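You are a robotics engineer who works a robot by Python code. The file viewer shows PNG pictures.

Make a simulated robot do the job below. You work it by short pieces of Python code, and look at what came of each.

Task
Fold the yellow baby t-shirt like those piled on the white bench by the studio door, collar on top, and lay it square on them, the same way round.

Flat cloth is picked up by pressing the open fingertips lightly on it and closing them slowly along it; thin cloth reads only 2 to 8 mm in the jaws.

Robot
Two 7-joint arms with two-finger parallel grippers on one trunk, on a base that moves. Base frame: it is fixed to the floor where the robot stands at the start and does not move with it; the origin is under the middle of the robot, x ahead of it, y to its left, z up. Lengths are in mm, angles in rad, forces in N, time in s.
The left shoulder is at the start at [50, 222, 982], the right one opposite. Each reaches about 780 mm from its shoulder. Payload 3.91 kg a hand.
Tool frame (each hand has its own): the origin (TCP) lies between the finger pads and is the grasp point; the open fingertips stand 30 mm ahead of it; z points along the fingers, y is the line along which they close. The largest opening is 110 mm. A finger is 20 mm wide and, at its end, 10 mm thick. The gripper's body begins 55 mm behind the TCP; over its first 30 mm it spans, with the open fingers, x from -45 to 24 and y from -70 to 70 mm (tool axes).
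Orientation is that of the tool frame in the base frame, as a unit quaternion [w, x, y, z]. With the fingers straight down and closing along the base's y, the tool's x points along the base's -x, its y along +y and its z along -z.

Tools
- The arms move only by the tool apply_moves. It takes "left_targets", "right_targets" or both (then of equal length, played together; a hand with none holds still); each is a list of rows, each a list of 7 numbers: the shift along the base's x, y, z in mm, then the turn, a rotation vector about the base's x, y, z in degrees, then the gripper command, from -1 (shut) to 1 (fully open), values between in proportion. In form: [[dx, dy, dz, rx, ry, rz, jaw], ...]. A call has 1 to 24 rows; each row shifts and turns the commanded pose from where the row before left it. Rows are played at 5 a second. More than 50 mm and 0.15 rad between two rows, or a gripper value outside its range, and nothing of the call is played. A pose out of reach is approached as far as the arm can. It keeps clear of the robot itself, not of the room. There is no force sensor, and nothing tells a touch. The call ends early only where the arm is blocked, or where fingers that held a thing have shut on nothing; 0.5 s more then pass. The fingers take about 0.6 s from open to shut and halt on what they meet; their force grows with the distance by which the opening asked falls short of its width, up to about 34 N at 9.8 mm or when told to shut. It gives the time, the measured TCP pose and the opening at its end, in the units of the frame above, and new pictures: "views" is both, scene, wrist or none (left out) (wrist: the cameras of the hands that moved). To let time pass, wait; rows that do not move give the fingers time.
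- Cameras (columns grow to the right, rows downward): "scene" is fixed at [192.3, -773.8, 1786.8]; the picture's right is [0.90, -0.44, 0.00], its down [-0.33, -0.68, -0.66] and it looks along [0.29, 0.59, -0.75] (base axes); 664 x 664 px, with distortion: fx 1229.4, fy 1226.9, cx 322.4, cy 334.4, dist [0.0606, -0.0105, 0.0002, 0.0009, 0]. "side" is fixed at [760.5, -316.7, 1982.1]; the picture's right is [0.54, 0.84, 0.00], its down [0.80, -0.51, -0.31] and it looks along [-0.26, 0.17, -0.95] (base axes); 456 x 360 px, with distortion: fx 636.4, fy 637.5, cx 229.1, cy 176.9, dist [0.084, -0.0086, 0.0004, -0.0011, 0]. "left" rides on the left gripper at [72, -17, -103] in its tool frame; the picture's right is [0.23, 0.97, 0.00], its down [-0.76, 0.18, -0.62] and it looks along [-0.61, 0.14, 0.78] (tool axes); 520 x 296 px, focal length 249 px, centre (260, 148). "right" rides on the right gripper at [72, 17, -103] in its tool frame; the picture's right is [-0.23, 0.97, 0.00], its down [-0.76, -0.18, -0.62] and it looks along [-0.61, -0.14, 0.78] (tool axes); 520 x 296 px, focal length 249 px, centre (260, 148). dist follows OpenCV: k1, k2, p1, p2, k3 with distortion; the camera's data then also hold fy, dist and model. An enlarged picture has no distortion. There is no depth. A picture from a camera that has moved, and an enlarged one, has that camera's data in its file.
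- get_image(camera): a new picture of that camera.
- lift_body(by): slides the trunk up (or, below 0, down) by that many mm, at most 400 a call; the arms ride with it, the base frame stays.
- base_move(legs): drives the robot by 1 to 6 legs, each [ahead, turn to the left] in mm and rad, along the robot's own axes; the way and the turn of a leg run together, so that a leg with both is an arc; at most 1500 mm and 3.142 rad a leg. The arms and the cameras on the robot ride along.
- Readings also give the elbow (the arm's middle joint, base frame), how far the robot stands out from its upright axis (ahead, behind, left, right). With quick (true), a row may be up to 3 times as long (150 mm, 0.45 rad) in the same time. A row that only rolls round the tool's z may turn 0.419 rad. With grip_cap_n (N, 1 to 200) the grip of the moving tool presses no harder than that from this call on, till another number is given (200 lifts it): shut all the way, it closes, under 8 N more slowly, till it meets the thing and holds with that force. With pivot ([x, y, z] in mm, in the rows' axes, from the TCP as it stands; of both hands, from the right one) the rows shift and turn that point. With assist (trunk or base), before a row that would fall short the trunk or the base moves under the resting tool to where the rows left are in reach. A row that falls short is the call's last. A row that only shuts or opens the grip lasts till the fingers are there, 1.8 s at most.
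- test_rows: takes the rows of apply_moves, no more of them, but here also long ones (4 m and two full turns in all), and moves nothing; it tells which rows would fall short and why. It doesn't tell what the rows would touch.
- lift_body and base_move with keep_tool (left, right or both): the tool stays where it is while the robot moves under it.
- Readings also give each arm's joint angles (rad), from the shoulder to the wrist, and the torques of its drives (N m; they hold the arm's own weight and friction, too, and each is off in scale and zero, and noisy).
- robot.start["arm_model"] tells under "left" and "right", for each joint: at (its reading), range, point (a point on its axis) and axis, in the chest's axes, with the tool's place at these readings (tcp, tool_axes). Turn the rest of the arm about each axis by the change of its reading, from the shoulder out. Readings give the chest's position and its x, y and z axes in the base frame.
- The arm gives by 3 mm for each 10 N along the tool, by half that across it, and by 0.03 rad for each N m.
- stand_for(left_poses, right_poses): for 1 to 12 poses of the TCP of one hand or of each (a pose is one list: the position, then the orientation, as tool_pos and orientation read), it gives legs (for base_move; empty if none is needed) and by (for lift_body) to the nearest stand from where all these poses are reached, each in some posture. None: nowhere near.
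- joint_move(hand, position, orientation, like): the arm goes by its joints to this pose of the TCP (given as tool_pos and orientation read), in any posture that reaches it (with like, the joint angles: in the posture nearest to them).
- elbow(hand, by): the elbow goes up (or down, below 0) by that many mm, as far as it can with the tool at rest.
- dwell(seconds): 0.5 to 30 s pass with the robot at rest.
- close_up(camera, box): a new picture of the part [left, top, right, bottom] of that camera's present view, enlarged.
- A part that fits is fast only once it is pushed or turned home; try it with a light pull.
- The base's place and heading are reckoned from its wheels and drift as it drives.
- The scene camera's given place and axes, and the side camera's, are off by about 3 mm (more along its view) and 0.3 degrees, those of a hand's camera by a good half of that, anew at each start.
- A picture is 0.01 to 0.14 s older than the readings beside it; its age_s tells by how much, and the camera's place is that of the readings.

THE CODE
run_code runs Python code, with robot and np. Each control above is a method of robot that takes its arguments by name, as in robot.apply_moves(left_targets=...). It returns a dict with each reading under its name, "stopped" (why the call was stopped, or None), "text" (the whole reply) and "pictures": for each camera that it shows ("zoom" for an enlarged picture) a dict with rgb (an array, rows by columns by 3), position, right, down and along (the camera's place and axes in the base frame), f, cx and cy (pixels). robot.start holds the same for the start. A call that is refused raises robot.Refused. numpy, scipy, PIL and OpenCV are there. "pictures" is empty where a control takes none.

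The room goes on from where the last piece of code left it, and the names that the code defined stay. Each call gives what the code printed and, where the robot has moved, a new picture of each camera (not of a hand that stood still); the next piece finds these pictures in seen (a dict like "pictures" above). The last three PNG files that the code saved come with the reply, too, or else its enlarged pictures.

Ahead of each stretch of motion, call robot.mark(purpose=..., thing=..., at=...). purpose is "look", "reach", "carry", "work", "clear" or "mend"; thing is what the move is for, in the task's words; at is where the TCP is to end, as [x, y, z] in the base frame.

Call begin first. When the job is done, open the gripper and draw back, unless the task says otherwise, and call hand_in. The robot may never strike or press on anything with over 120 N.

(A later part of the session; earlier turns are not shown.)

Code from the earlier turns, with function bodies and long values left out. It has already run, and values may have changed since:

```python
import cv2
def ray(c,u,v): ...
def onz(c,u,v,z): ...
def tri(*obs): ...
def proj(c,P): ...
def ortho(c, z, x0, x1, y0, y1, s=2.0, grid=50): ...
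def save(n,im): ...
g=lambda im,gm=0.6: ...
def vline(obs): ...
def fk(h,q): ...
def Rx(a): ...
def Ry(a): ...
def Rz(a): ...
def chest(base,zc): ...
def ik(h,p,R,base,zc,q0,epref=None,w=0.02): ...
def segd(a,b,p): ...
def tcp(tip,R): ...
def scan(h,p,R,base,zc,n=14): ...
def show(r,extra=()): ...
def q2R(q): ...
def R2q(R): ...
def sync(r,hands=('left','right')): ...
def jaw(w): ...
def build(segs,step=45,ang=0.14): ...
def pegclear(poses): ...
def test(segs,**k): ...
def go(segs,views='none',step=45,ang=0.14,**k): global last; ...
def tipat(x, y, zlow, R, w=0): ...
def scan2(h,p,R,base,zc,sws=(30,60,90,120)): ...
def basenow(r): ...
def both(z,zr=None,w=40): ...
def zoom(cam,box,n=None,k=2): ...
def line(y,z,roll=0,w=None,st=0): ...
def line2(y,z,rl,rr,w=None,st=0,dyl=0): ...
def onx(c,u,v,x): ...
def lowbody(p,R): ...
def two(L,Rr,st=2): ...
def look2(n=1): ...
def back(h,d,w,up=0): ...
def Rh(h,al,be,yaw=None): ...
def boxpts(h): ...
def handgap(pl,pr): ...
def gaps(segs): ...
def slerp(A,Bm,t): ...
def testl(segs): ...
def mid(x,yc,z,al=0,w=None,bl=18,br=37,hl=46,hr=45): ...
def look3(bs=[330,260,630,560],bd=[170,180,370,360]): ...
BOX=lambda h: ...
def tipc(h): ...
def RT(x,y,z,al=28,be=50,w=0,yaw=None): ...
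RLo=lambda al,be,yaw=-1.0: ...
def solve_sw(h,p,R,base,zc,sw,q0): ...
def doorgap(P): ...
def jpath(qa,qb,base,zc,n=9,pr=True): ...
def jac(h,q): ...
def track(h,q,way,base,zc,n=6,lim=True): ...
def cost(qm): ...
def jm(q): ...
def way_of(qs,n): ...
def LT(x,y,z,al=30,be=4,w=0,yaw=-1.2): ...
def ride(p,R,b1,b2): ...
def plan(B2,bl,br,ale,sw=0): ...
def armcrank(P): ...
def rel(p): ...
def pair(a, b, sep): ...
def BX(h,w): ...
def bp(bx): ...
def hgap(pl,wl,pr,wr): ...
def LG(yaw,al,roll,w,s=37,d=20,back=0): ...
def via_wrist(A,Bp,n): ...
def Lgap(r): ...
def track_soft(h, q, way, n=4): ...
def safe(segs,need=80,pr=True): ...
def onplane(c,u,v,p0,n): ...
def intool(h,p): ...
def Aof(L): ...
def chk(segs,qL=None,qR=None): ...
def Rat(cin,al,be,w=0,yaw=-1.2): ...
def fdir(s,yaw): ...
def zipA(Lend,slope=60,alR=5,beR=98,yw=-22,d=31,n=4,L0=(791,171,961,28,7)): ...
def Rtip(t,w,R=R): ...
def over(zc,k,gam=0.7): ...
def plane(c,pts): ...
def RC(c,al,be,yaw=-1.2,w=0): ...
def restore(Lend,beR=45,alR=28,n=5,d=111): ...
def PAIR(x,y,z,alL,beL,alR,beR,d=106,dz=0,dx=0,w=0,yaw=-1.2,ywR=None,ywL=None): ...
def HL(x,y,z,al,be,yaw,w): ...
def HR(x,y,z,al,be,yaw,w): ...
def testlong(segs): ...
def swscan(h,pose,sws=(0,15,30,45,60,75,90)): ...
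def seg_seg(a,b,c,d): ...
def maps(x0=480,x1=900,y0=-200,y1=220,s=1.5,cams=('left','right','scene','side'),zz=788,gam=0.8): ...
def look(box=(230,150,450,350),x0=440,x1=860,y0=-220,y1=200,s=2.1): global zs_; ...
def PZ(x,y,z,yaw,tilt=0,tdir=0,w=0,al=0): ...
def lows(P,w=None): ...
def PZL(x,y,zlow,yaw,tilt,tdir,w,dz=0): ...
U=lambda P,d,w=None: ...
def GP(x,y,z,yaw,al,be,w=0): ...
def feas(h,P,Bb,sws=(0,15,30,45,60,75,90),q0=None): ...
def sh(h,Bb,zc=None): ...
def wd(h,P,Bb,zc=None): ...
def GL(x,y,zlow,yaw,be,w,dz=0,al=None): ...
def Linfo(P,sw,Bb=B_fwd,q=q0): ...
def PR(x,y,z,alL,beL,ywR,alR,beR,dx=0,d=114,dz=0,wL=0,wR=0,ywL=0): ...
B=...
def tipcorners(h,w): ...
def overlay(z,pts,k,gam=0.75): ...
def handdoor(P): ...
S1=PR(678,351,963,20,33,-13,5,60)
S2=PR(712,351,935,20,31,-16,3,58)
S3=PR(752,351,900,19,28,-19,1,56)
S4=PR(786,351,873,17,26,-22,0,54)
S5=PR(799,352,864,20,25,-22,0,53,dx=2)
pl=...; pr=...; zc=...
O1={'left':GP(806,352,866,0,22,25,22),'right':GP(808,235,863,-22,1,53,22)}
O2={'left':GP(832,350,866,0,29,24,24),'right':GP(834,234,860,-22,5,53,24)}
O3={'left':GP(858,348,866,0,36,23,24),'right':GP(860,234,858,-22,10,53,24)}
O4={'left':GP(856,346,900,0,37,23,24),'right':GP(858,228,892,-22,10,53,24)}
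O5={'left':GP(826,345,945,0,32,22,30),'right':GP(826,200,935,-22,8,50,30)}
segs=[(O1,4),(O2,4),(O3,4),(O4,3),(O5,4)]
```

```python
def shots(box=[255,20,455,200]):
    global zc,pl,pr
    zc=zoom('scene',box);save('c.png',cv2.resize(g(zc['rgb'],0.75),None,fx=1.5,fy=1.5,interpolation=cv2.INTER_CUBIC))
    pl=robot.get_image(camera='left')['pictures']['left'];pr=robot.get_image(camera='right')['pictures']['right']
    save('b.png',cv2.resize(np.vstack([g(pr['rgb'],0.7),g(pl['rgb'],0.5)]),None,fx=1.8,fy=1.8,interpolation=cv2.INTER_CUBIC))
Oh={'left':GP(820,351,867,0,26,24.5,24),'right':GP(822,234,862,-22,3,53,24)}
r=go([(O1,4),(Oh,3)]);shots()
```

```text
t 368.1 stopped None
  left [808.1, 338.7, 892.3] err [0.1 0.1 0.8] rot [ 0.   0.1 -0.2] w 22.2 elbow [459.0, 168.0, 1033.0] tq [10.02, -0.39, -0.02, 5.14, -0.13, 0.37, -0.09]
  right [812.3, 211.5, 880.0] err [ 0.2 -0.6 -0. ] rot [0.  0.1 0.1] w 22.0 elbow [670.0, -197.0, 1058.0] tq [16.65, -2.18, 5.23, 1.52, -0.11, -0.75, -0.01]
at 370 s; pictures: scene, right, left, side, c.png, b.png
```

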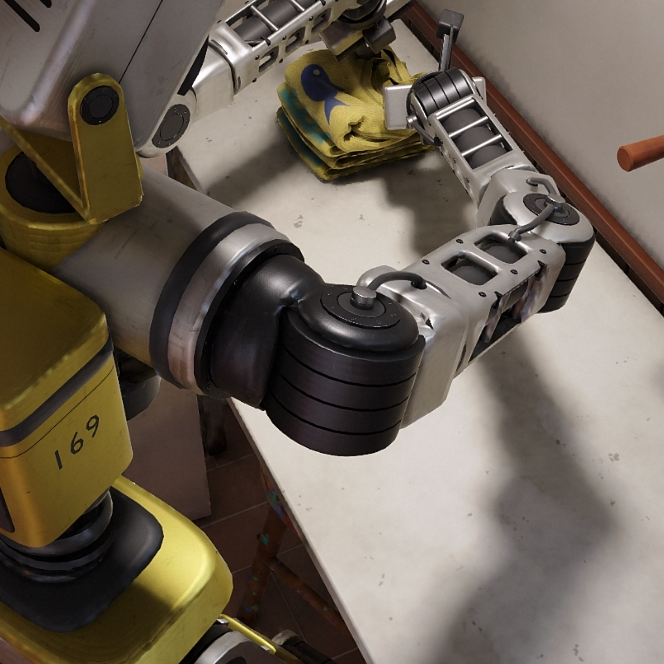

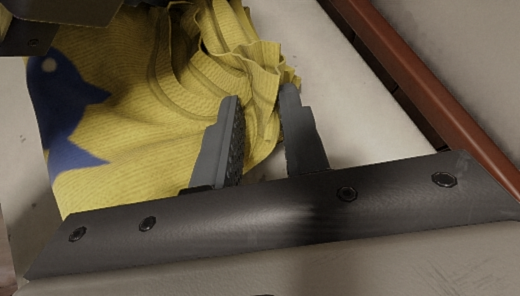

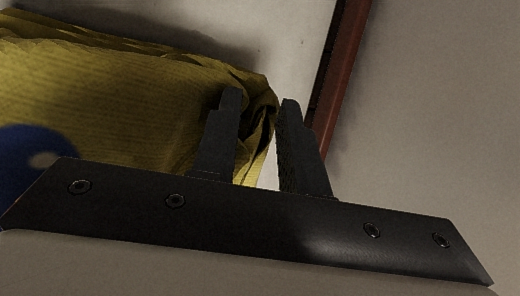

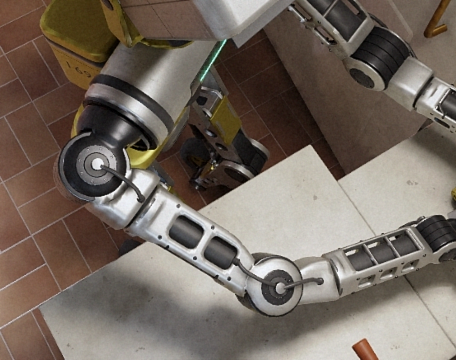

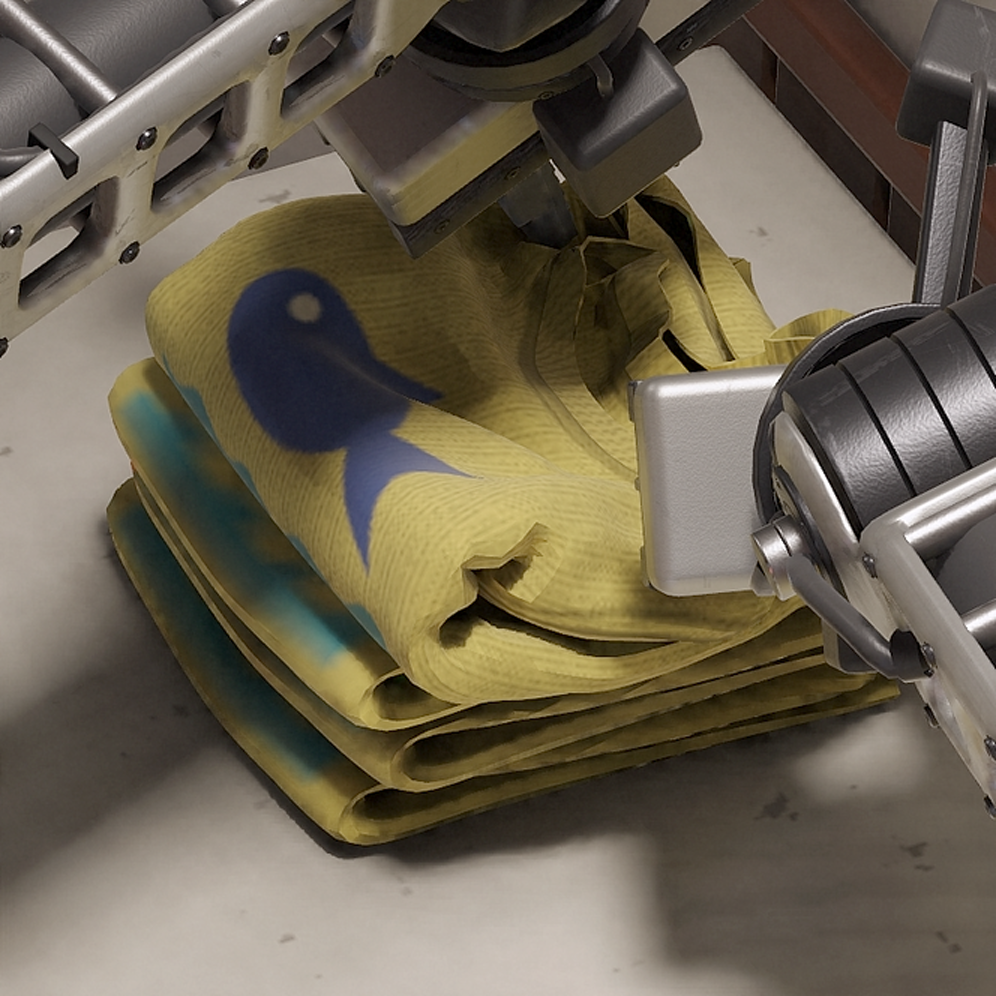

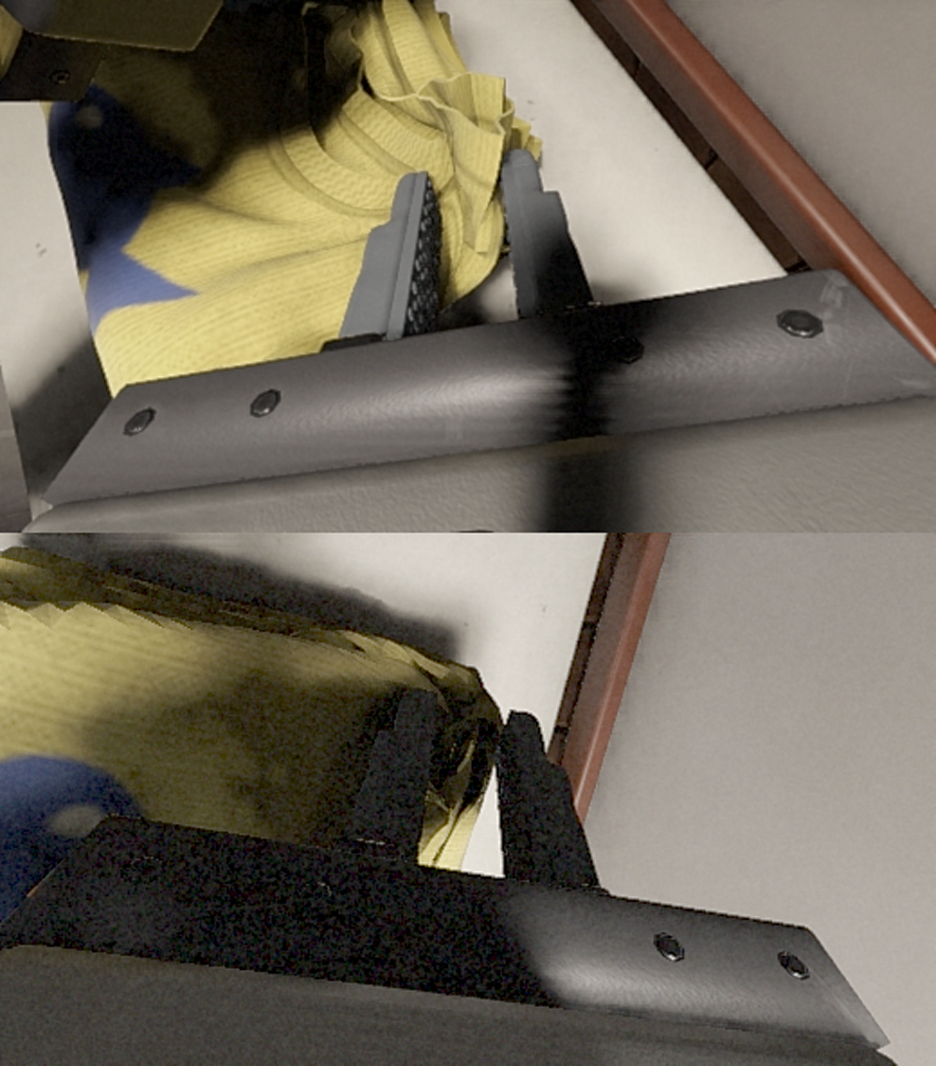

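```python
O2={'left':GP(850,350,867,0,34,23.5,32),'right':GP(851,235,859,-22,7,53,32)}
print(lows(O2['left']),lows(O2['right']))
if safe([(O2,5)],need=100):
    r=go([(O2,5)]);shots()
```

```text
[[832.1, 341.7, 850.6], [865.3, 341.7, 873.0]] [[827.7, 238.6, 848.9], [864.5, 223.7, 853.8]]
door [(146, 154)] j6 [-0.95] miss 0 every row is in reach peg {'left': 313, 'right': 123}
t 371.7 stopped None
  left [834.5, 338.3, 890.8] err [-0.1  0.3  1. ] rot [-0.1 -0.2  0.1] w 30.2 elbow [464.0, 167.0, 1042.0] tq [10.85, 0.3, 0.1, 5.09, -0.09, 0.54, -0.1]
  right [840.3, 213.5, 877.9] err [ 0.3 -0.1  1. ] rot [ 0.1 -0.   0.3] w 30.0 elbow [663.0, -180.0, 1064.0] tq [16.54, -1.29, 4.76, 1.48, -0.04, -0.66, 0.02]
at 372 s; pictures: scene, right, left, side, c.png, b.png
```

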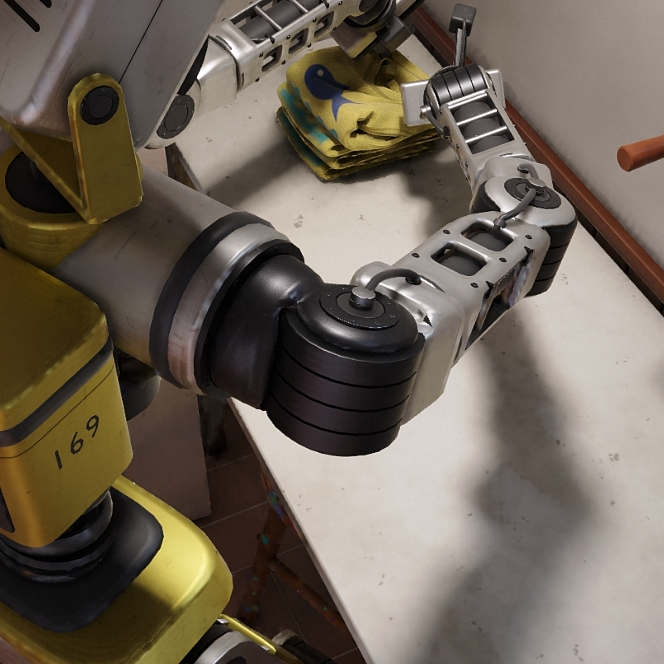

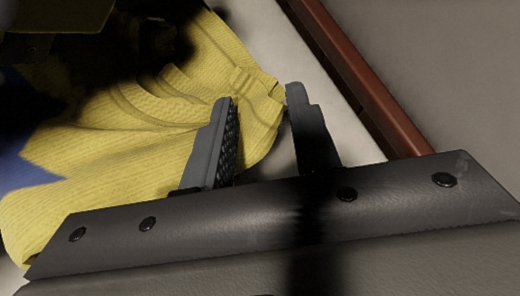

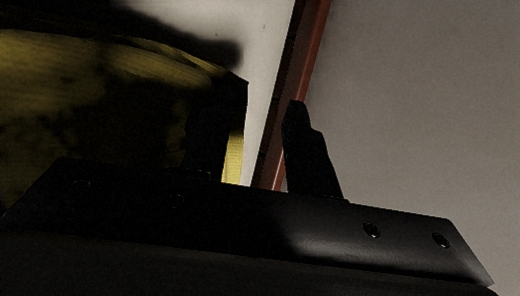

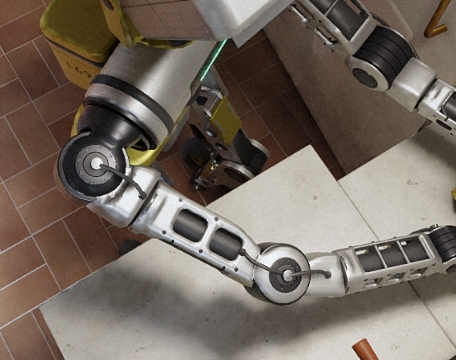

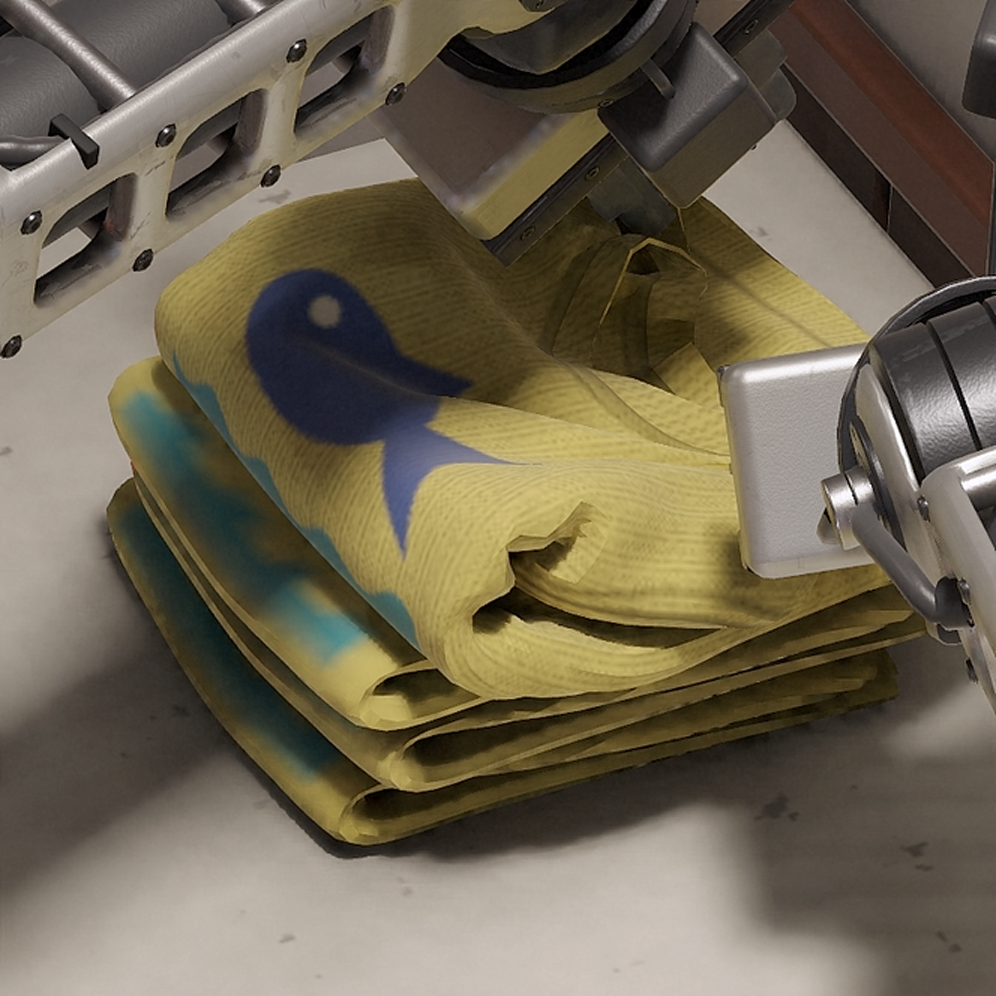

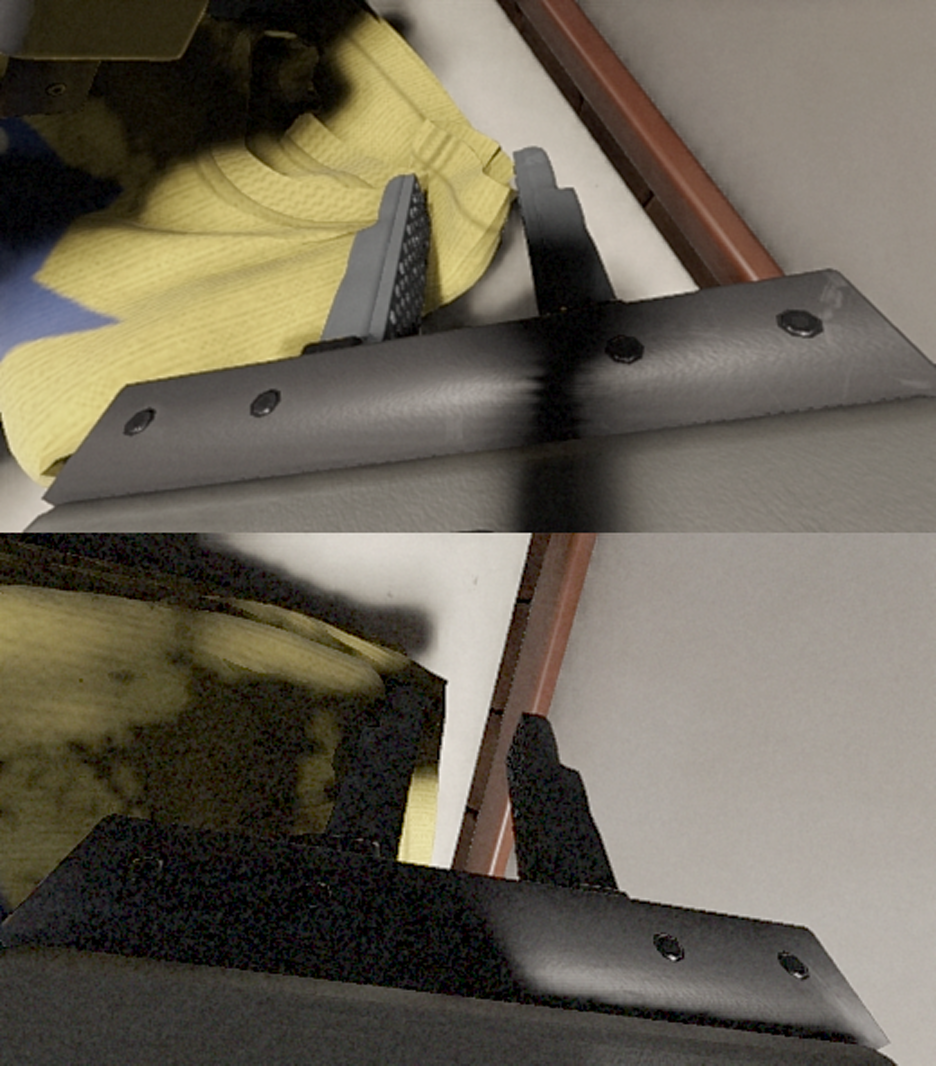

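```python
O4={'left':GP(848,350,900,0,35,23,32),'right':GP(849,228,892,-22,7,53,32)}
O5={'left':GP(815,350,965,0,30,23,32),'right':GP(830,170,950,-20,6,48,32)}
segs=[(O4,3),(O5,5)]
chk(segs)
if safe(segs,need=100):
    r=go(segs);shots([265,25,455,195])
    save('a.png',np.hstack([g(ortho(zc,865,660,890,190,410,s=3,grid=20),0.7),g(ortho(pr,860,660,890,190,410,s=3,grid=20),0.7)]))
```

```text
L [ 1.03 -0.08 -0.15  0.72 -0.14 -1.06 -1.73] el [ 461.  169. 1036.] door (143, 151) m 0 | R [ 1.24  0.1  -1.49  0.91 -2.23  0.51  0.3 ] crank 107 peg 104 m 0 low 898.4 hg (83, 45)
L [ 1.03 -0.06 -0.15  0.97 -0.12 -1.39 -1.82] el [ 459.  176. 1038.] door (136, 144) m 0 | R [ 1.34  0.34 -1.47  1.32 -2.15  0.76  0.36] crank 92 peg 67 m 0 low 965.9 hg (142, 94)
door [(143, 151), (136, 144)] j6 [-1.06, -1.39] miss 0 every row is in reach peg {'left': 317, 'right': 67}
t 373.9 stopped None
  left [801.5, 338.2, 990.2] err [ 0.3 -0.1  1.3] rot [-0.3 -0.2 -0.3] w 30.2 elbow [458.0, 178.0, 1038.0] tq [10.94, 0.08, 0.1, 4.5, -0.08, 0.61, -0.01]
  right [820.5, 148.8, 970.8] err [ 0.1 -1.   0.8] rot [-0.1 -0.3  0.1] w 33.0 elbow [710.0, -264.0, 1107.0] tq [16.43, -1.09, 6.87, 0.84, -0.13, -0.65, -0.01]
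at 374 s; pictures: scene, right, left, side, c.png, b.png, a.png
```

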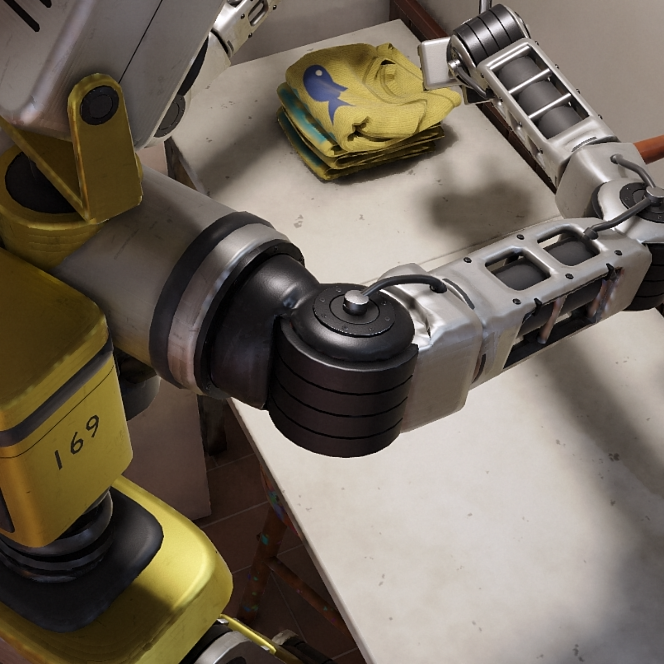

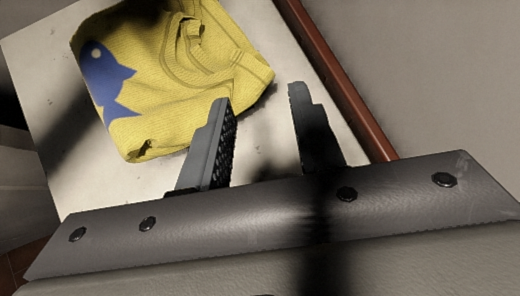

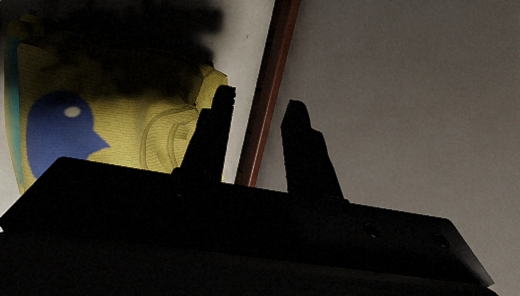

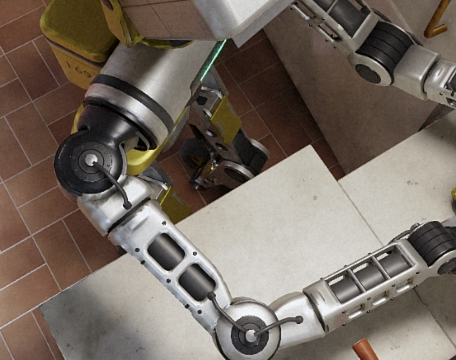

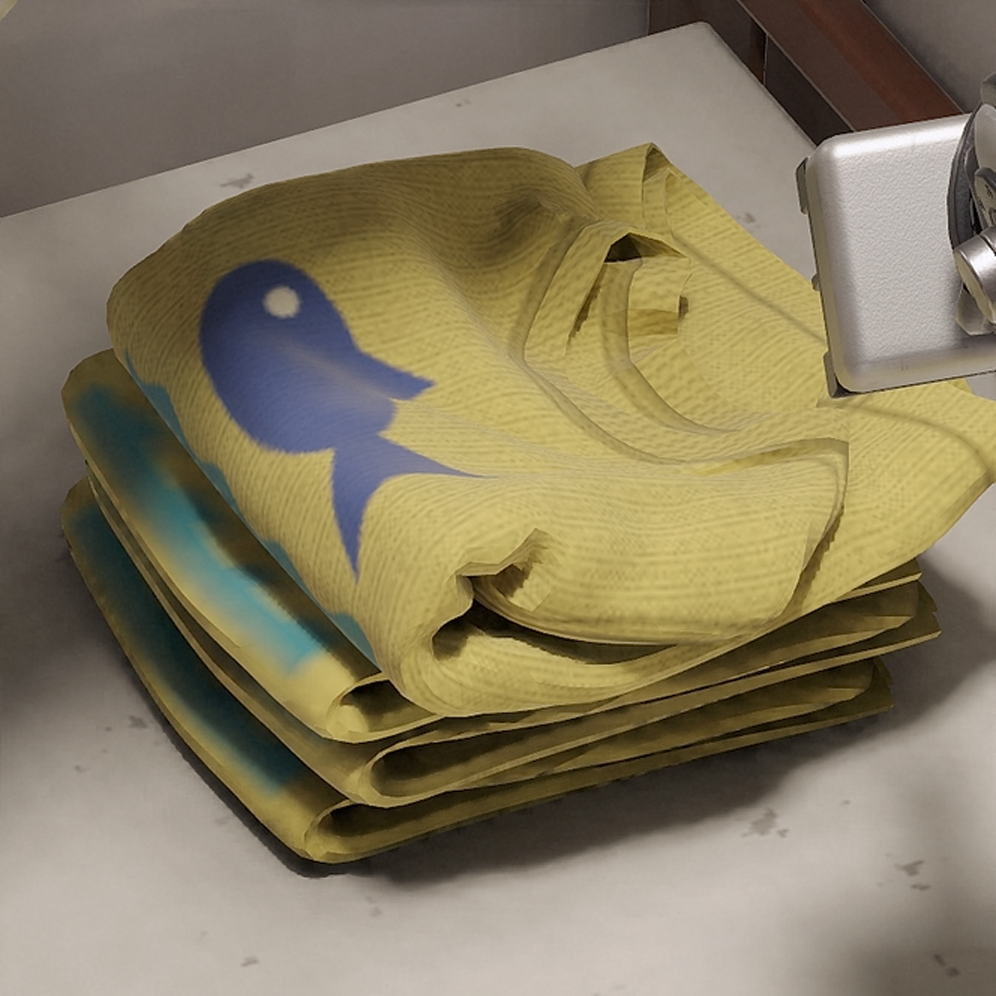

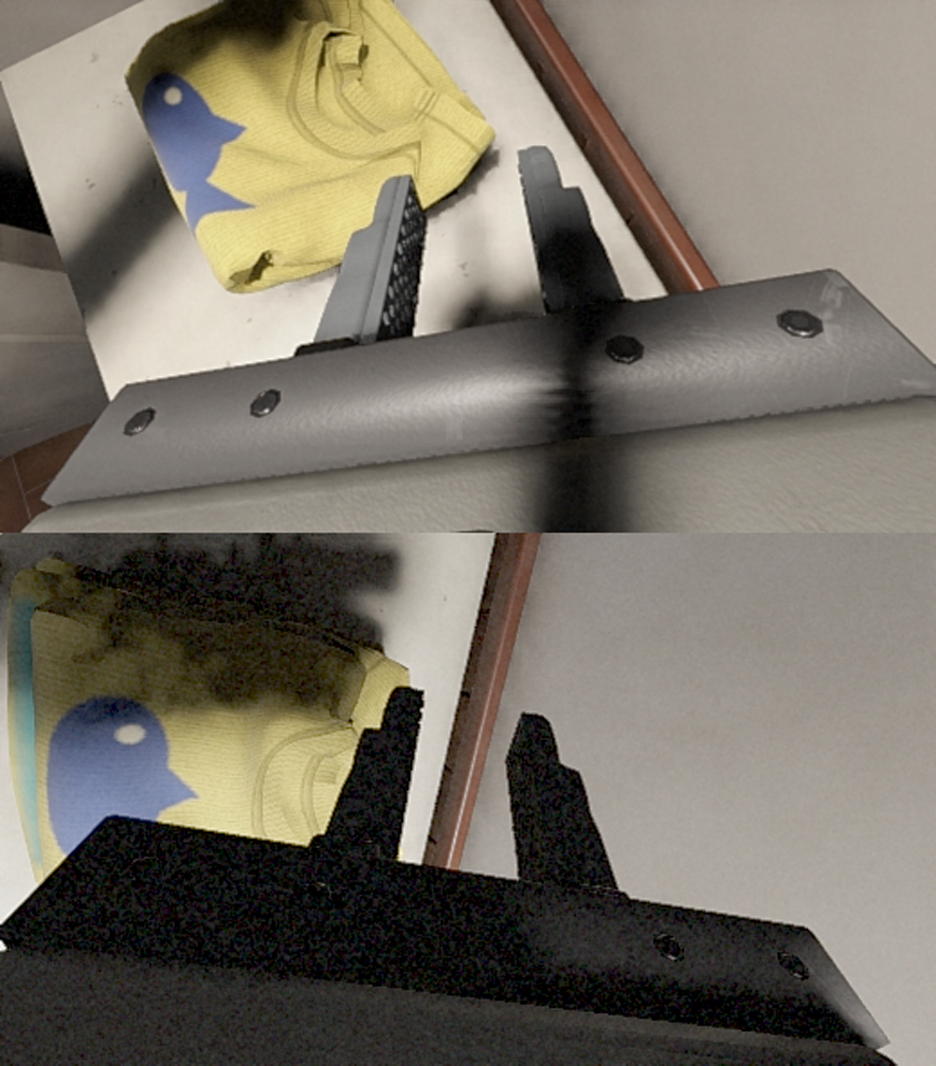

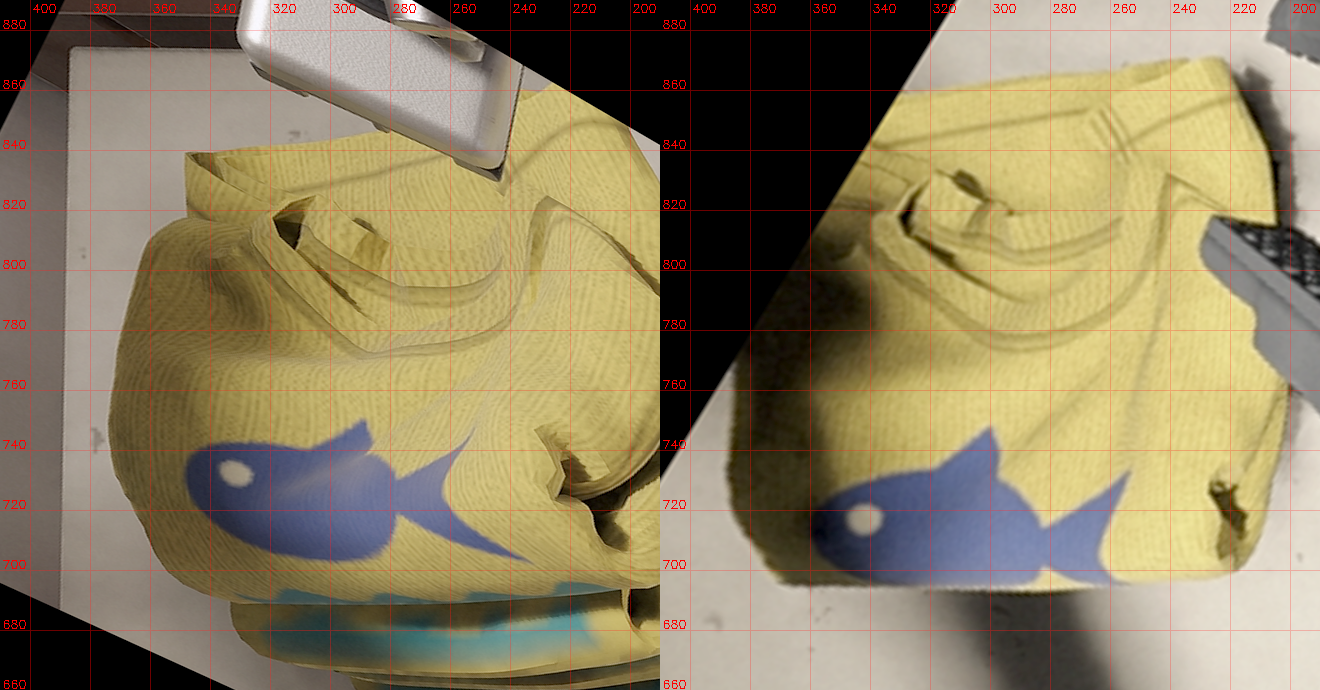

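```python
S_=lambda u,v:(zc,u/1.5,v/1.5);R_=lambda u,v:(pr,u/1.8,v/1.8);L_=lambda u,v:(pl,u/1.8,(v-533)/1.8)
print('eye',tri(S_(281,301),R_(173,96),L_(130,734)))
print('fin',tri(S_(433,383),R_(246,127),L_(197,797)))
print('tail tip',tri(S_(487,477),R_(255,206)))
print('front neck base',tri(S_(610,450),R_(305,135)))
print('R collar/shoulder pt',tri(S_(840,440),R_(419,144)))
print('L collar',tri(S_(632,232),R_(335,25)))
print('hem L',tri(S_(652,144),L_(408,668)))
print('crease dent R',tri(S_(535,530),R_(272,252)))
zr=zoom('right',[50,0,300,175]);save('b.png',cv2.resize(g(zr['rgb'],0.7),None,fx=2,fy=2,interpolation=cv2.INTER_CUBIC))
zl=zoom('left',[0,0,260,190]);save('a.png',cv2.resize(g(zl['rgb'],0.45),None,fx=2,fy=2,interpolation=cv2.INTER_CUBIC))
zc2=zoom('scene',[350,35,470,155]);save('c.png',cv2.resize(g(zc2['rgb'],0.75),None,fx=1.5,fy=1.5,interpolation=cv2.INTER_CUBIC))
```

```text
eye (array([725.2, 319.1, 879. ]), [2.8, 3.2, 0.9])
fin (array([749.7, 290.3, 867.2]), [2.8, 3.5, 1.3])
tail tip (array([739.2, 243.5, 874.9]), [1.5, 1.5])
front neck base (array([780. , 270.6, 855.9]), [8.8, 8.8])
R collar/shoulder pt (array([831.6, 242.4, 852.9]), [0.4, 0.4])
L collar (array([823.1, 330.9, 857.9]), [2.6, 2.6])
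hem L (array([849.1, 363.4, 852.2]), [1.2, 1.2])
crease dent R (array([737.8, 215.8, 879.2]), [0.1, 0.1])
at 374 s; pictures: b.png, a.png, c.png
```

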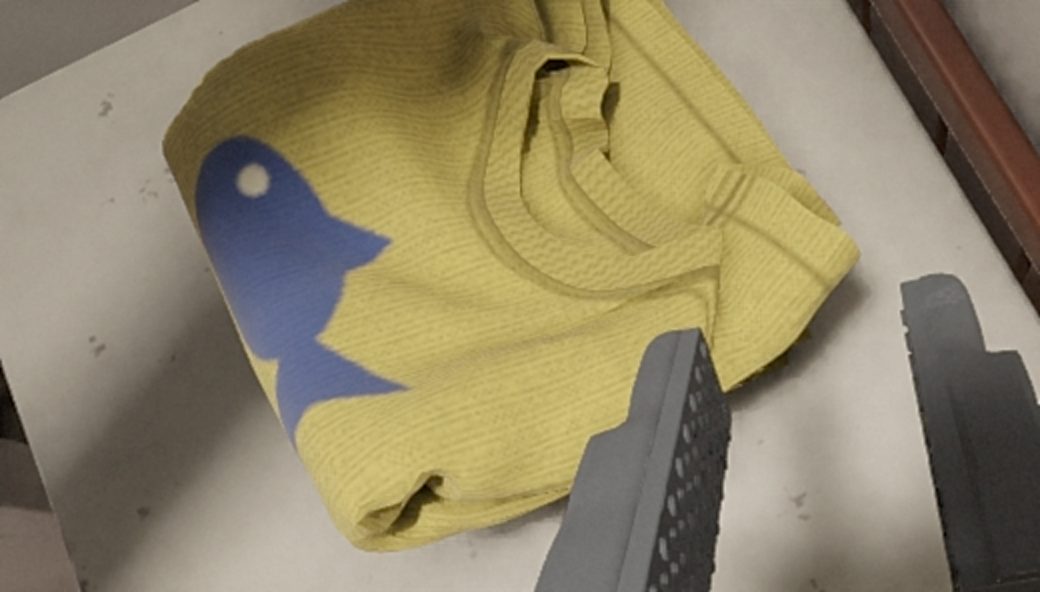

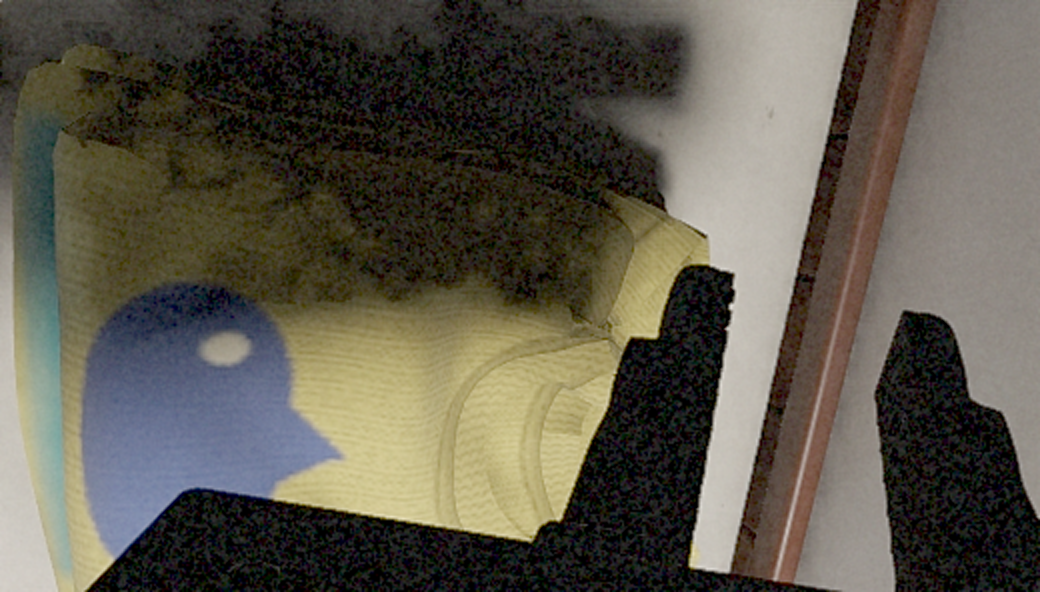

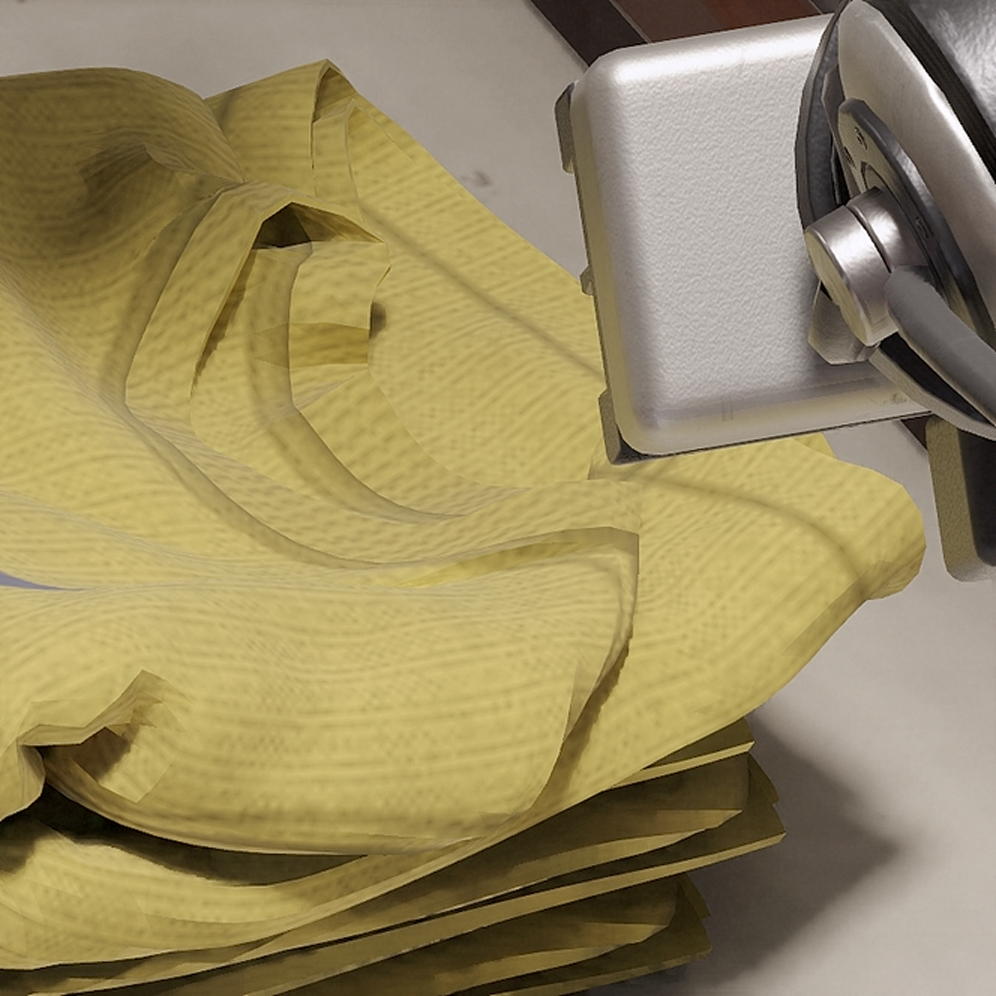

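```python
LT_=GL(801,343,847.5,-45,33,28,dz=0);RT_=GL(800,233,847.5,-25,50,28,dz=0)
print(lows(LT_),lows(RT_),LT_[0]+30*LT_[1][:,2],RT_[0]+30*RT_[1][:,2])
E_={'left':GP(843,361,868,-42,8,38),'right':GP(838,252,868,-25,4,56)}
segs=[({'left':U(LT_,[0,0,45]),'right':U(RT_,[0,-4,45])},6),({'left':LT_,'right':RT_},4),(E_,4)]
chk(segs);print([handdoor(s['left'])[0] for s,_ in segs],[wd('left',s['left'],B) for s,_ in segs]);print(safe(segs,need=100))
```

```text
[[791.1, 352.9, 847.5], [810.9, 333.1, 847.5]] [[787.3, 238.9, 847.5], [812.7, 227.1, 847.5]] [806.33726681 348.33726681 852.4       ] [802.44488404 238.24307074 854.4       ]
L [ 1.02  0.03 -0.38  0.85  0.04 -1.32 -2.58] el [ 446.  194. 1031.] door (118, 134) m 0 | R [ 1.23  0.1  -1.45  1.07 -2.3   0.67  0.53] crank 120 peg 124 m 0 low 919.6 hg (60, 35)
L [ 0.98  0.02 -0.39  0.75  0.03 -1.2  -2.56] el [ 443.  188. 1022.] door (122, 137) m 0 | R [ 1.16  0.05 -1.48  0.94 -2.33  0.57  0.5 ] crank 132 peg 141 m 0 low 874.6 hg (57, 31)
L [ 1.08 -0.02 -0.35  0.54  0.03 -0.98 -2.47] el [ 460.  186. 1050.] door (128, 137) m 0 | R [ 1.18 -0.01 -1.48  0.76 -2.33  0.41  0.42] crank 134 peg 141 m 0 low 873.2 hg (65, 39)
[150, 150, 154] [550, 559, 575]
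door [(118, 134), (122, 137), (128, 137)] j6 [-1.32, -1.2, -0.98] miss 0 every row is in reach peg {'left': 306, 'right': 71}
True
at 374 s; pictures: scene, side
```

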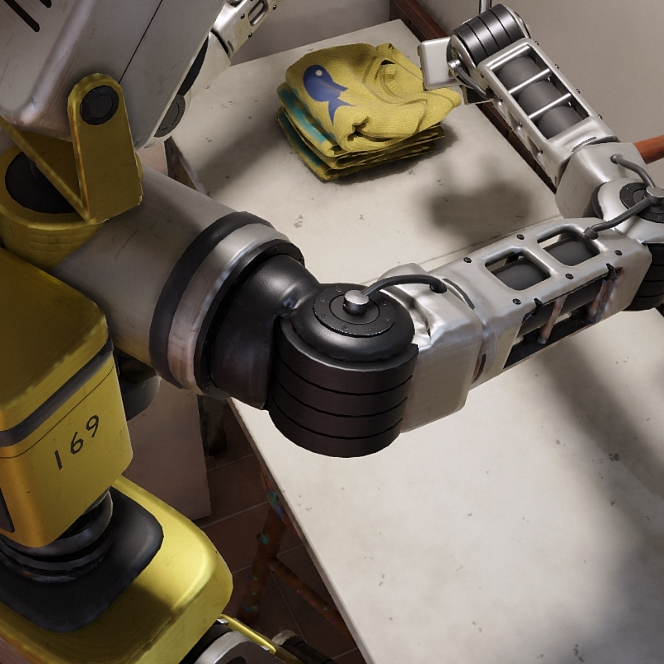

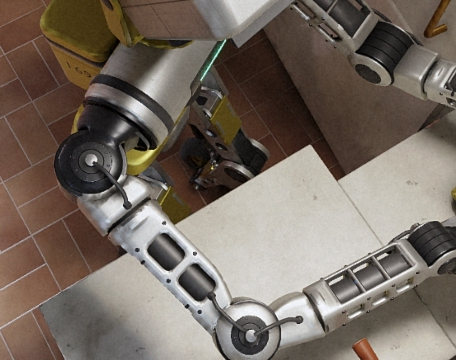

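```python
robot.mark(purpose='mend',thing='collar end of the yellow t-shirt, drawn over the hem',at=[828,345,890])
LT_=GL(802,344,847.0,-45,33,28,dz=0);RT_=GL(801,239,846.5,-25,50,28,dz=0)
cl={'left':U(LT_,[0,0,0],0),'right':U(RT_,[0,0,0],0)}
segs=[({'left':U(LT_,[0,0,45]),'right':U(RT_,[0,-4,45])},6),({'left':LT_,'right':RT_},5),(cl,6),(cl,1),({'left':U(LT_,[10,4,15],0),'right':U(RT_,[10,4,15],0)},4)]
if safe(segs,need=100):
    r=go(segs);shots([265,25,455,195])
```

```text
door [(118, 134), (122, 137), (122, 137), (122, 137), (125, 138)] j6 [-1.31, -1.19, -1.19, -1.19, -1.17] miss 0 every row is in reach peg {'left': 306, 'right': 72}
t 380.5 stopped None
  left [805.9, 341.3, 892.5] err [ 0.1 -0.5  0.4] rot [-0.2 -0.2  0.1] w 1.8 elbow [456.0, 187.0, 1041.0] tq [10.61, -0.4, 0.71, 4.49, -0.1, 0.52, -0.06]
  right [804.5, 226.5, 887.7] err [ 0.8 -0.9  0. ] rot [-0.1 -0.1 -0.2] w 0.0 elbow [662.0, -176.0, 1068.0] tq [16.51, -2.46, 4.92, 1.74, -0.1, -0.83, -0.04]
at 381 s; pictures: scene, right, left, side, c.png, b.png
```

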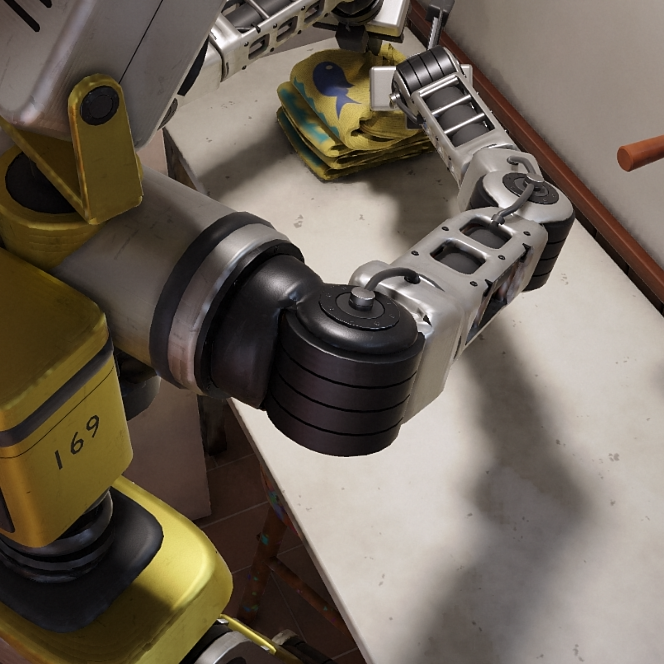

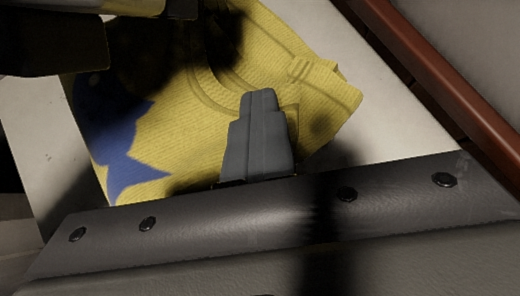

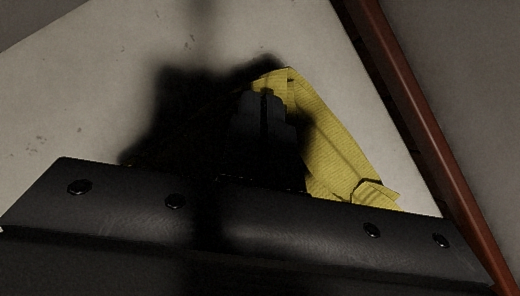

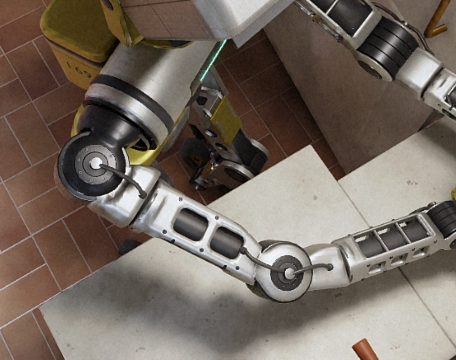

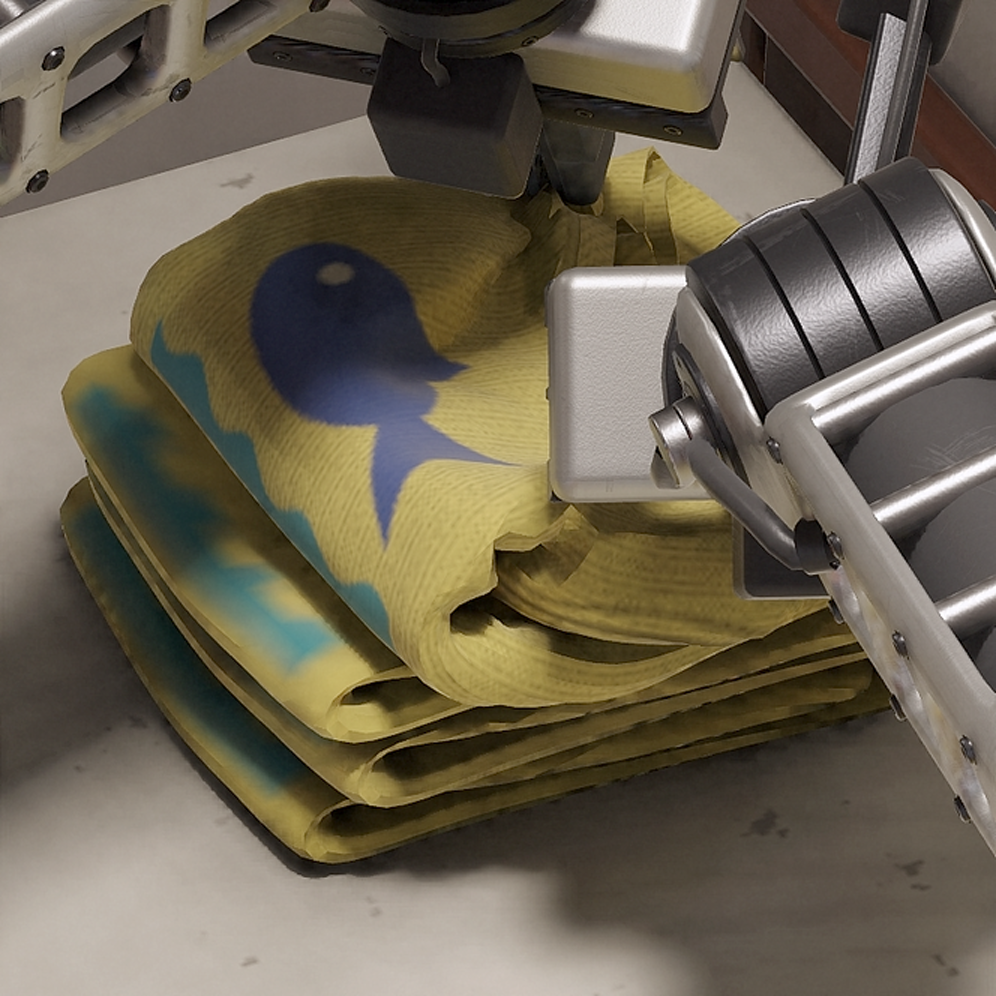

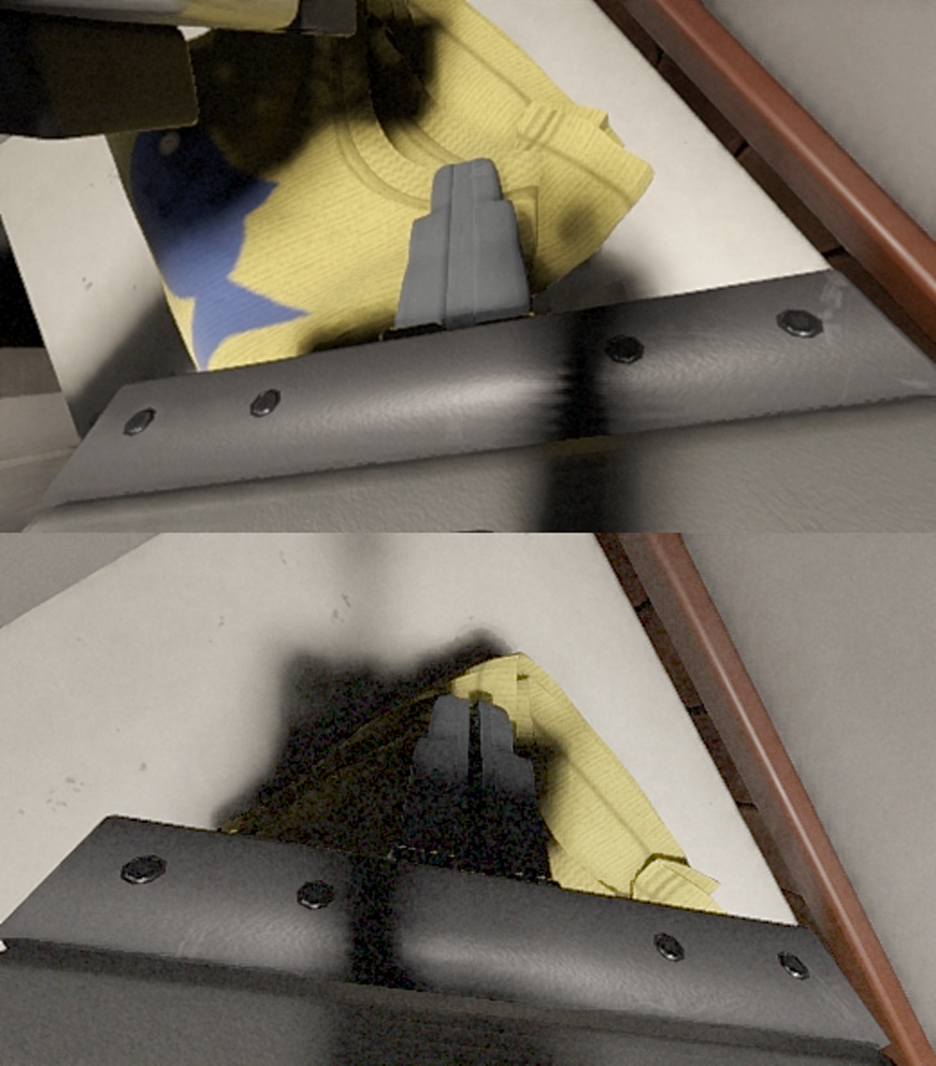

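```python
RT_=GL(805,241,842.0,-25,48,32,dz=0)
segs=[({'right':U(RT_,[0,0,16])},3),({'right':RT_},4),({'right':U(RT_,[0,0,0],0)},7),({'right':U(RT_,[0,0,0],0)},1),({'right':U(RT_,[7,3,19],0)},4)]
chk([segs[1],segs[-1]]);print(test(segs))
r=go(segs);shots([265,25,455,195])
```

```text
L [ 1.06 -0.   -0.37  0.65  0.02 -1.17 -2.58] el [ 456.  187. 1042.] door (126, 139) m 0 | R [ 1.18 -0.02 -1.5   0.81 -2.2   0.56  0.39] crank 140 peg 147 m 0 low 872.1 hg (70, 28)
L [ 1.06 -0.   -0.37  0.65  0.02 -1.17 -2.58] el [ 456.  187. 1042.] door (126, 139) m 0 | R [ 1.22 -0.02 -1.48  0.8  -2.16  0.58  0.35] crank 136 peg 141 m 0 low 891.1 hg (59, 22)
rows 19 peg {'right': 140}
every row is in reach
None
t 390.6 stopped None
  right [804.9, 228.9, 887.7] err [-0.2 -0.4 -0.1] rot [ 0.1 -0.2  0.2] w 2.0 elbow [659.0, -169.0, 1071.0] tq [17.17, -1.58, 4.74, 1.86, -0.14, -0.68, -0.01]
at 391 s; pictures: scene, side, c.png, b.png
```

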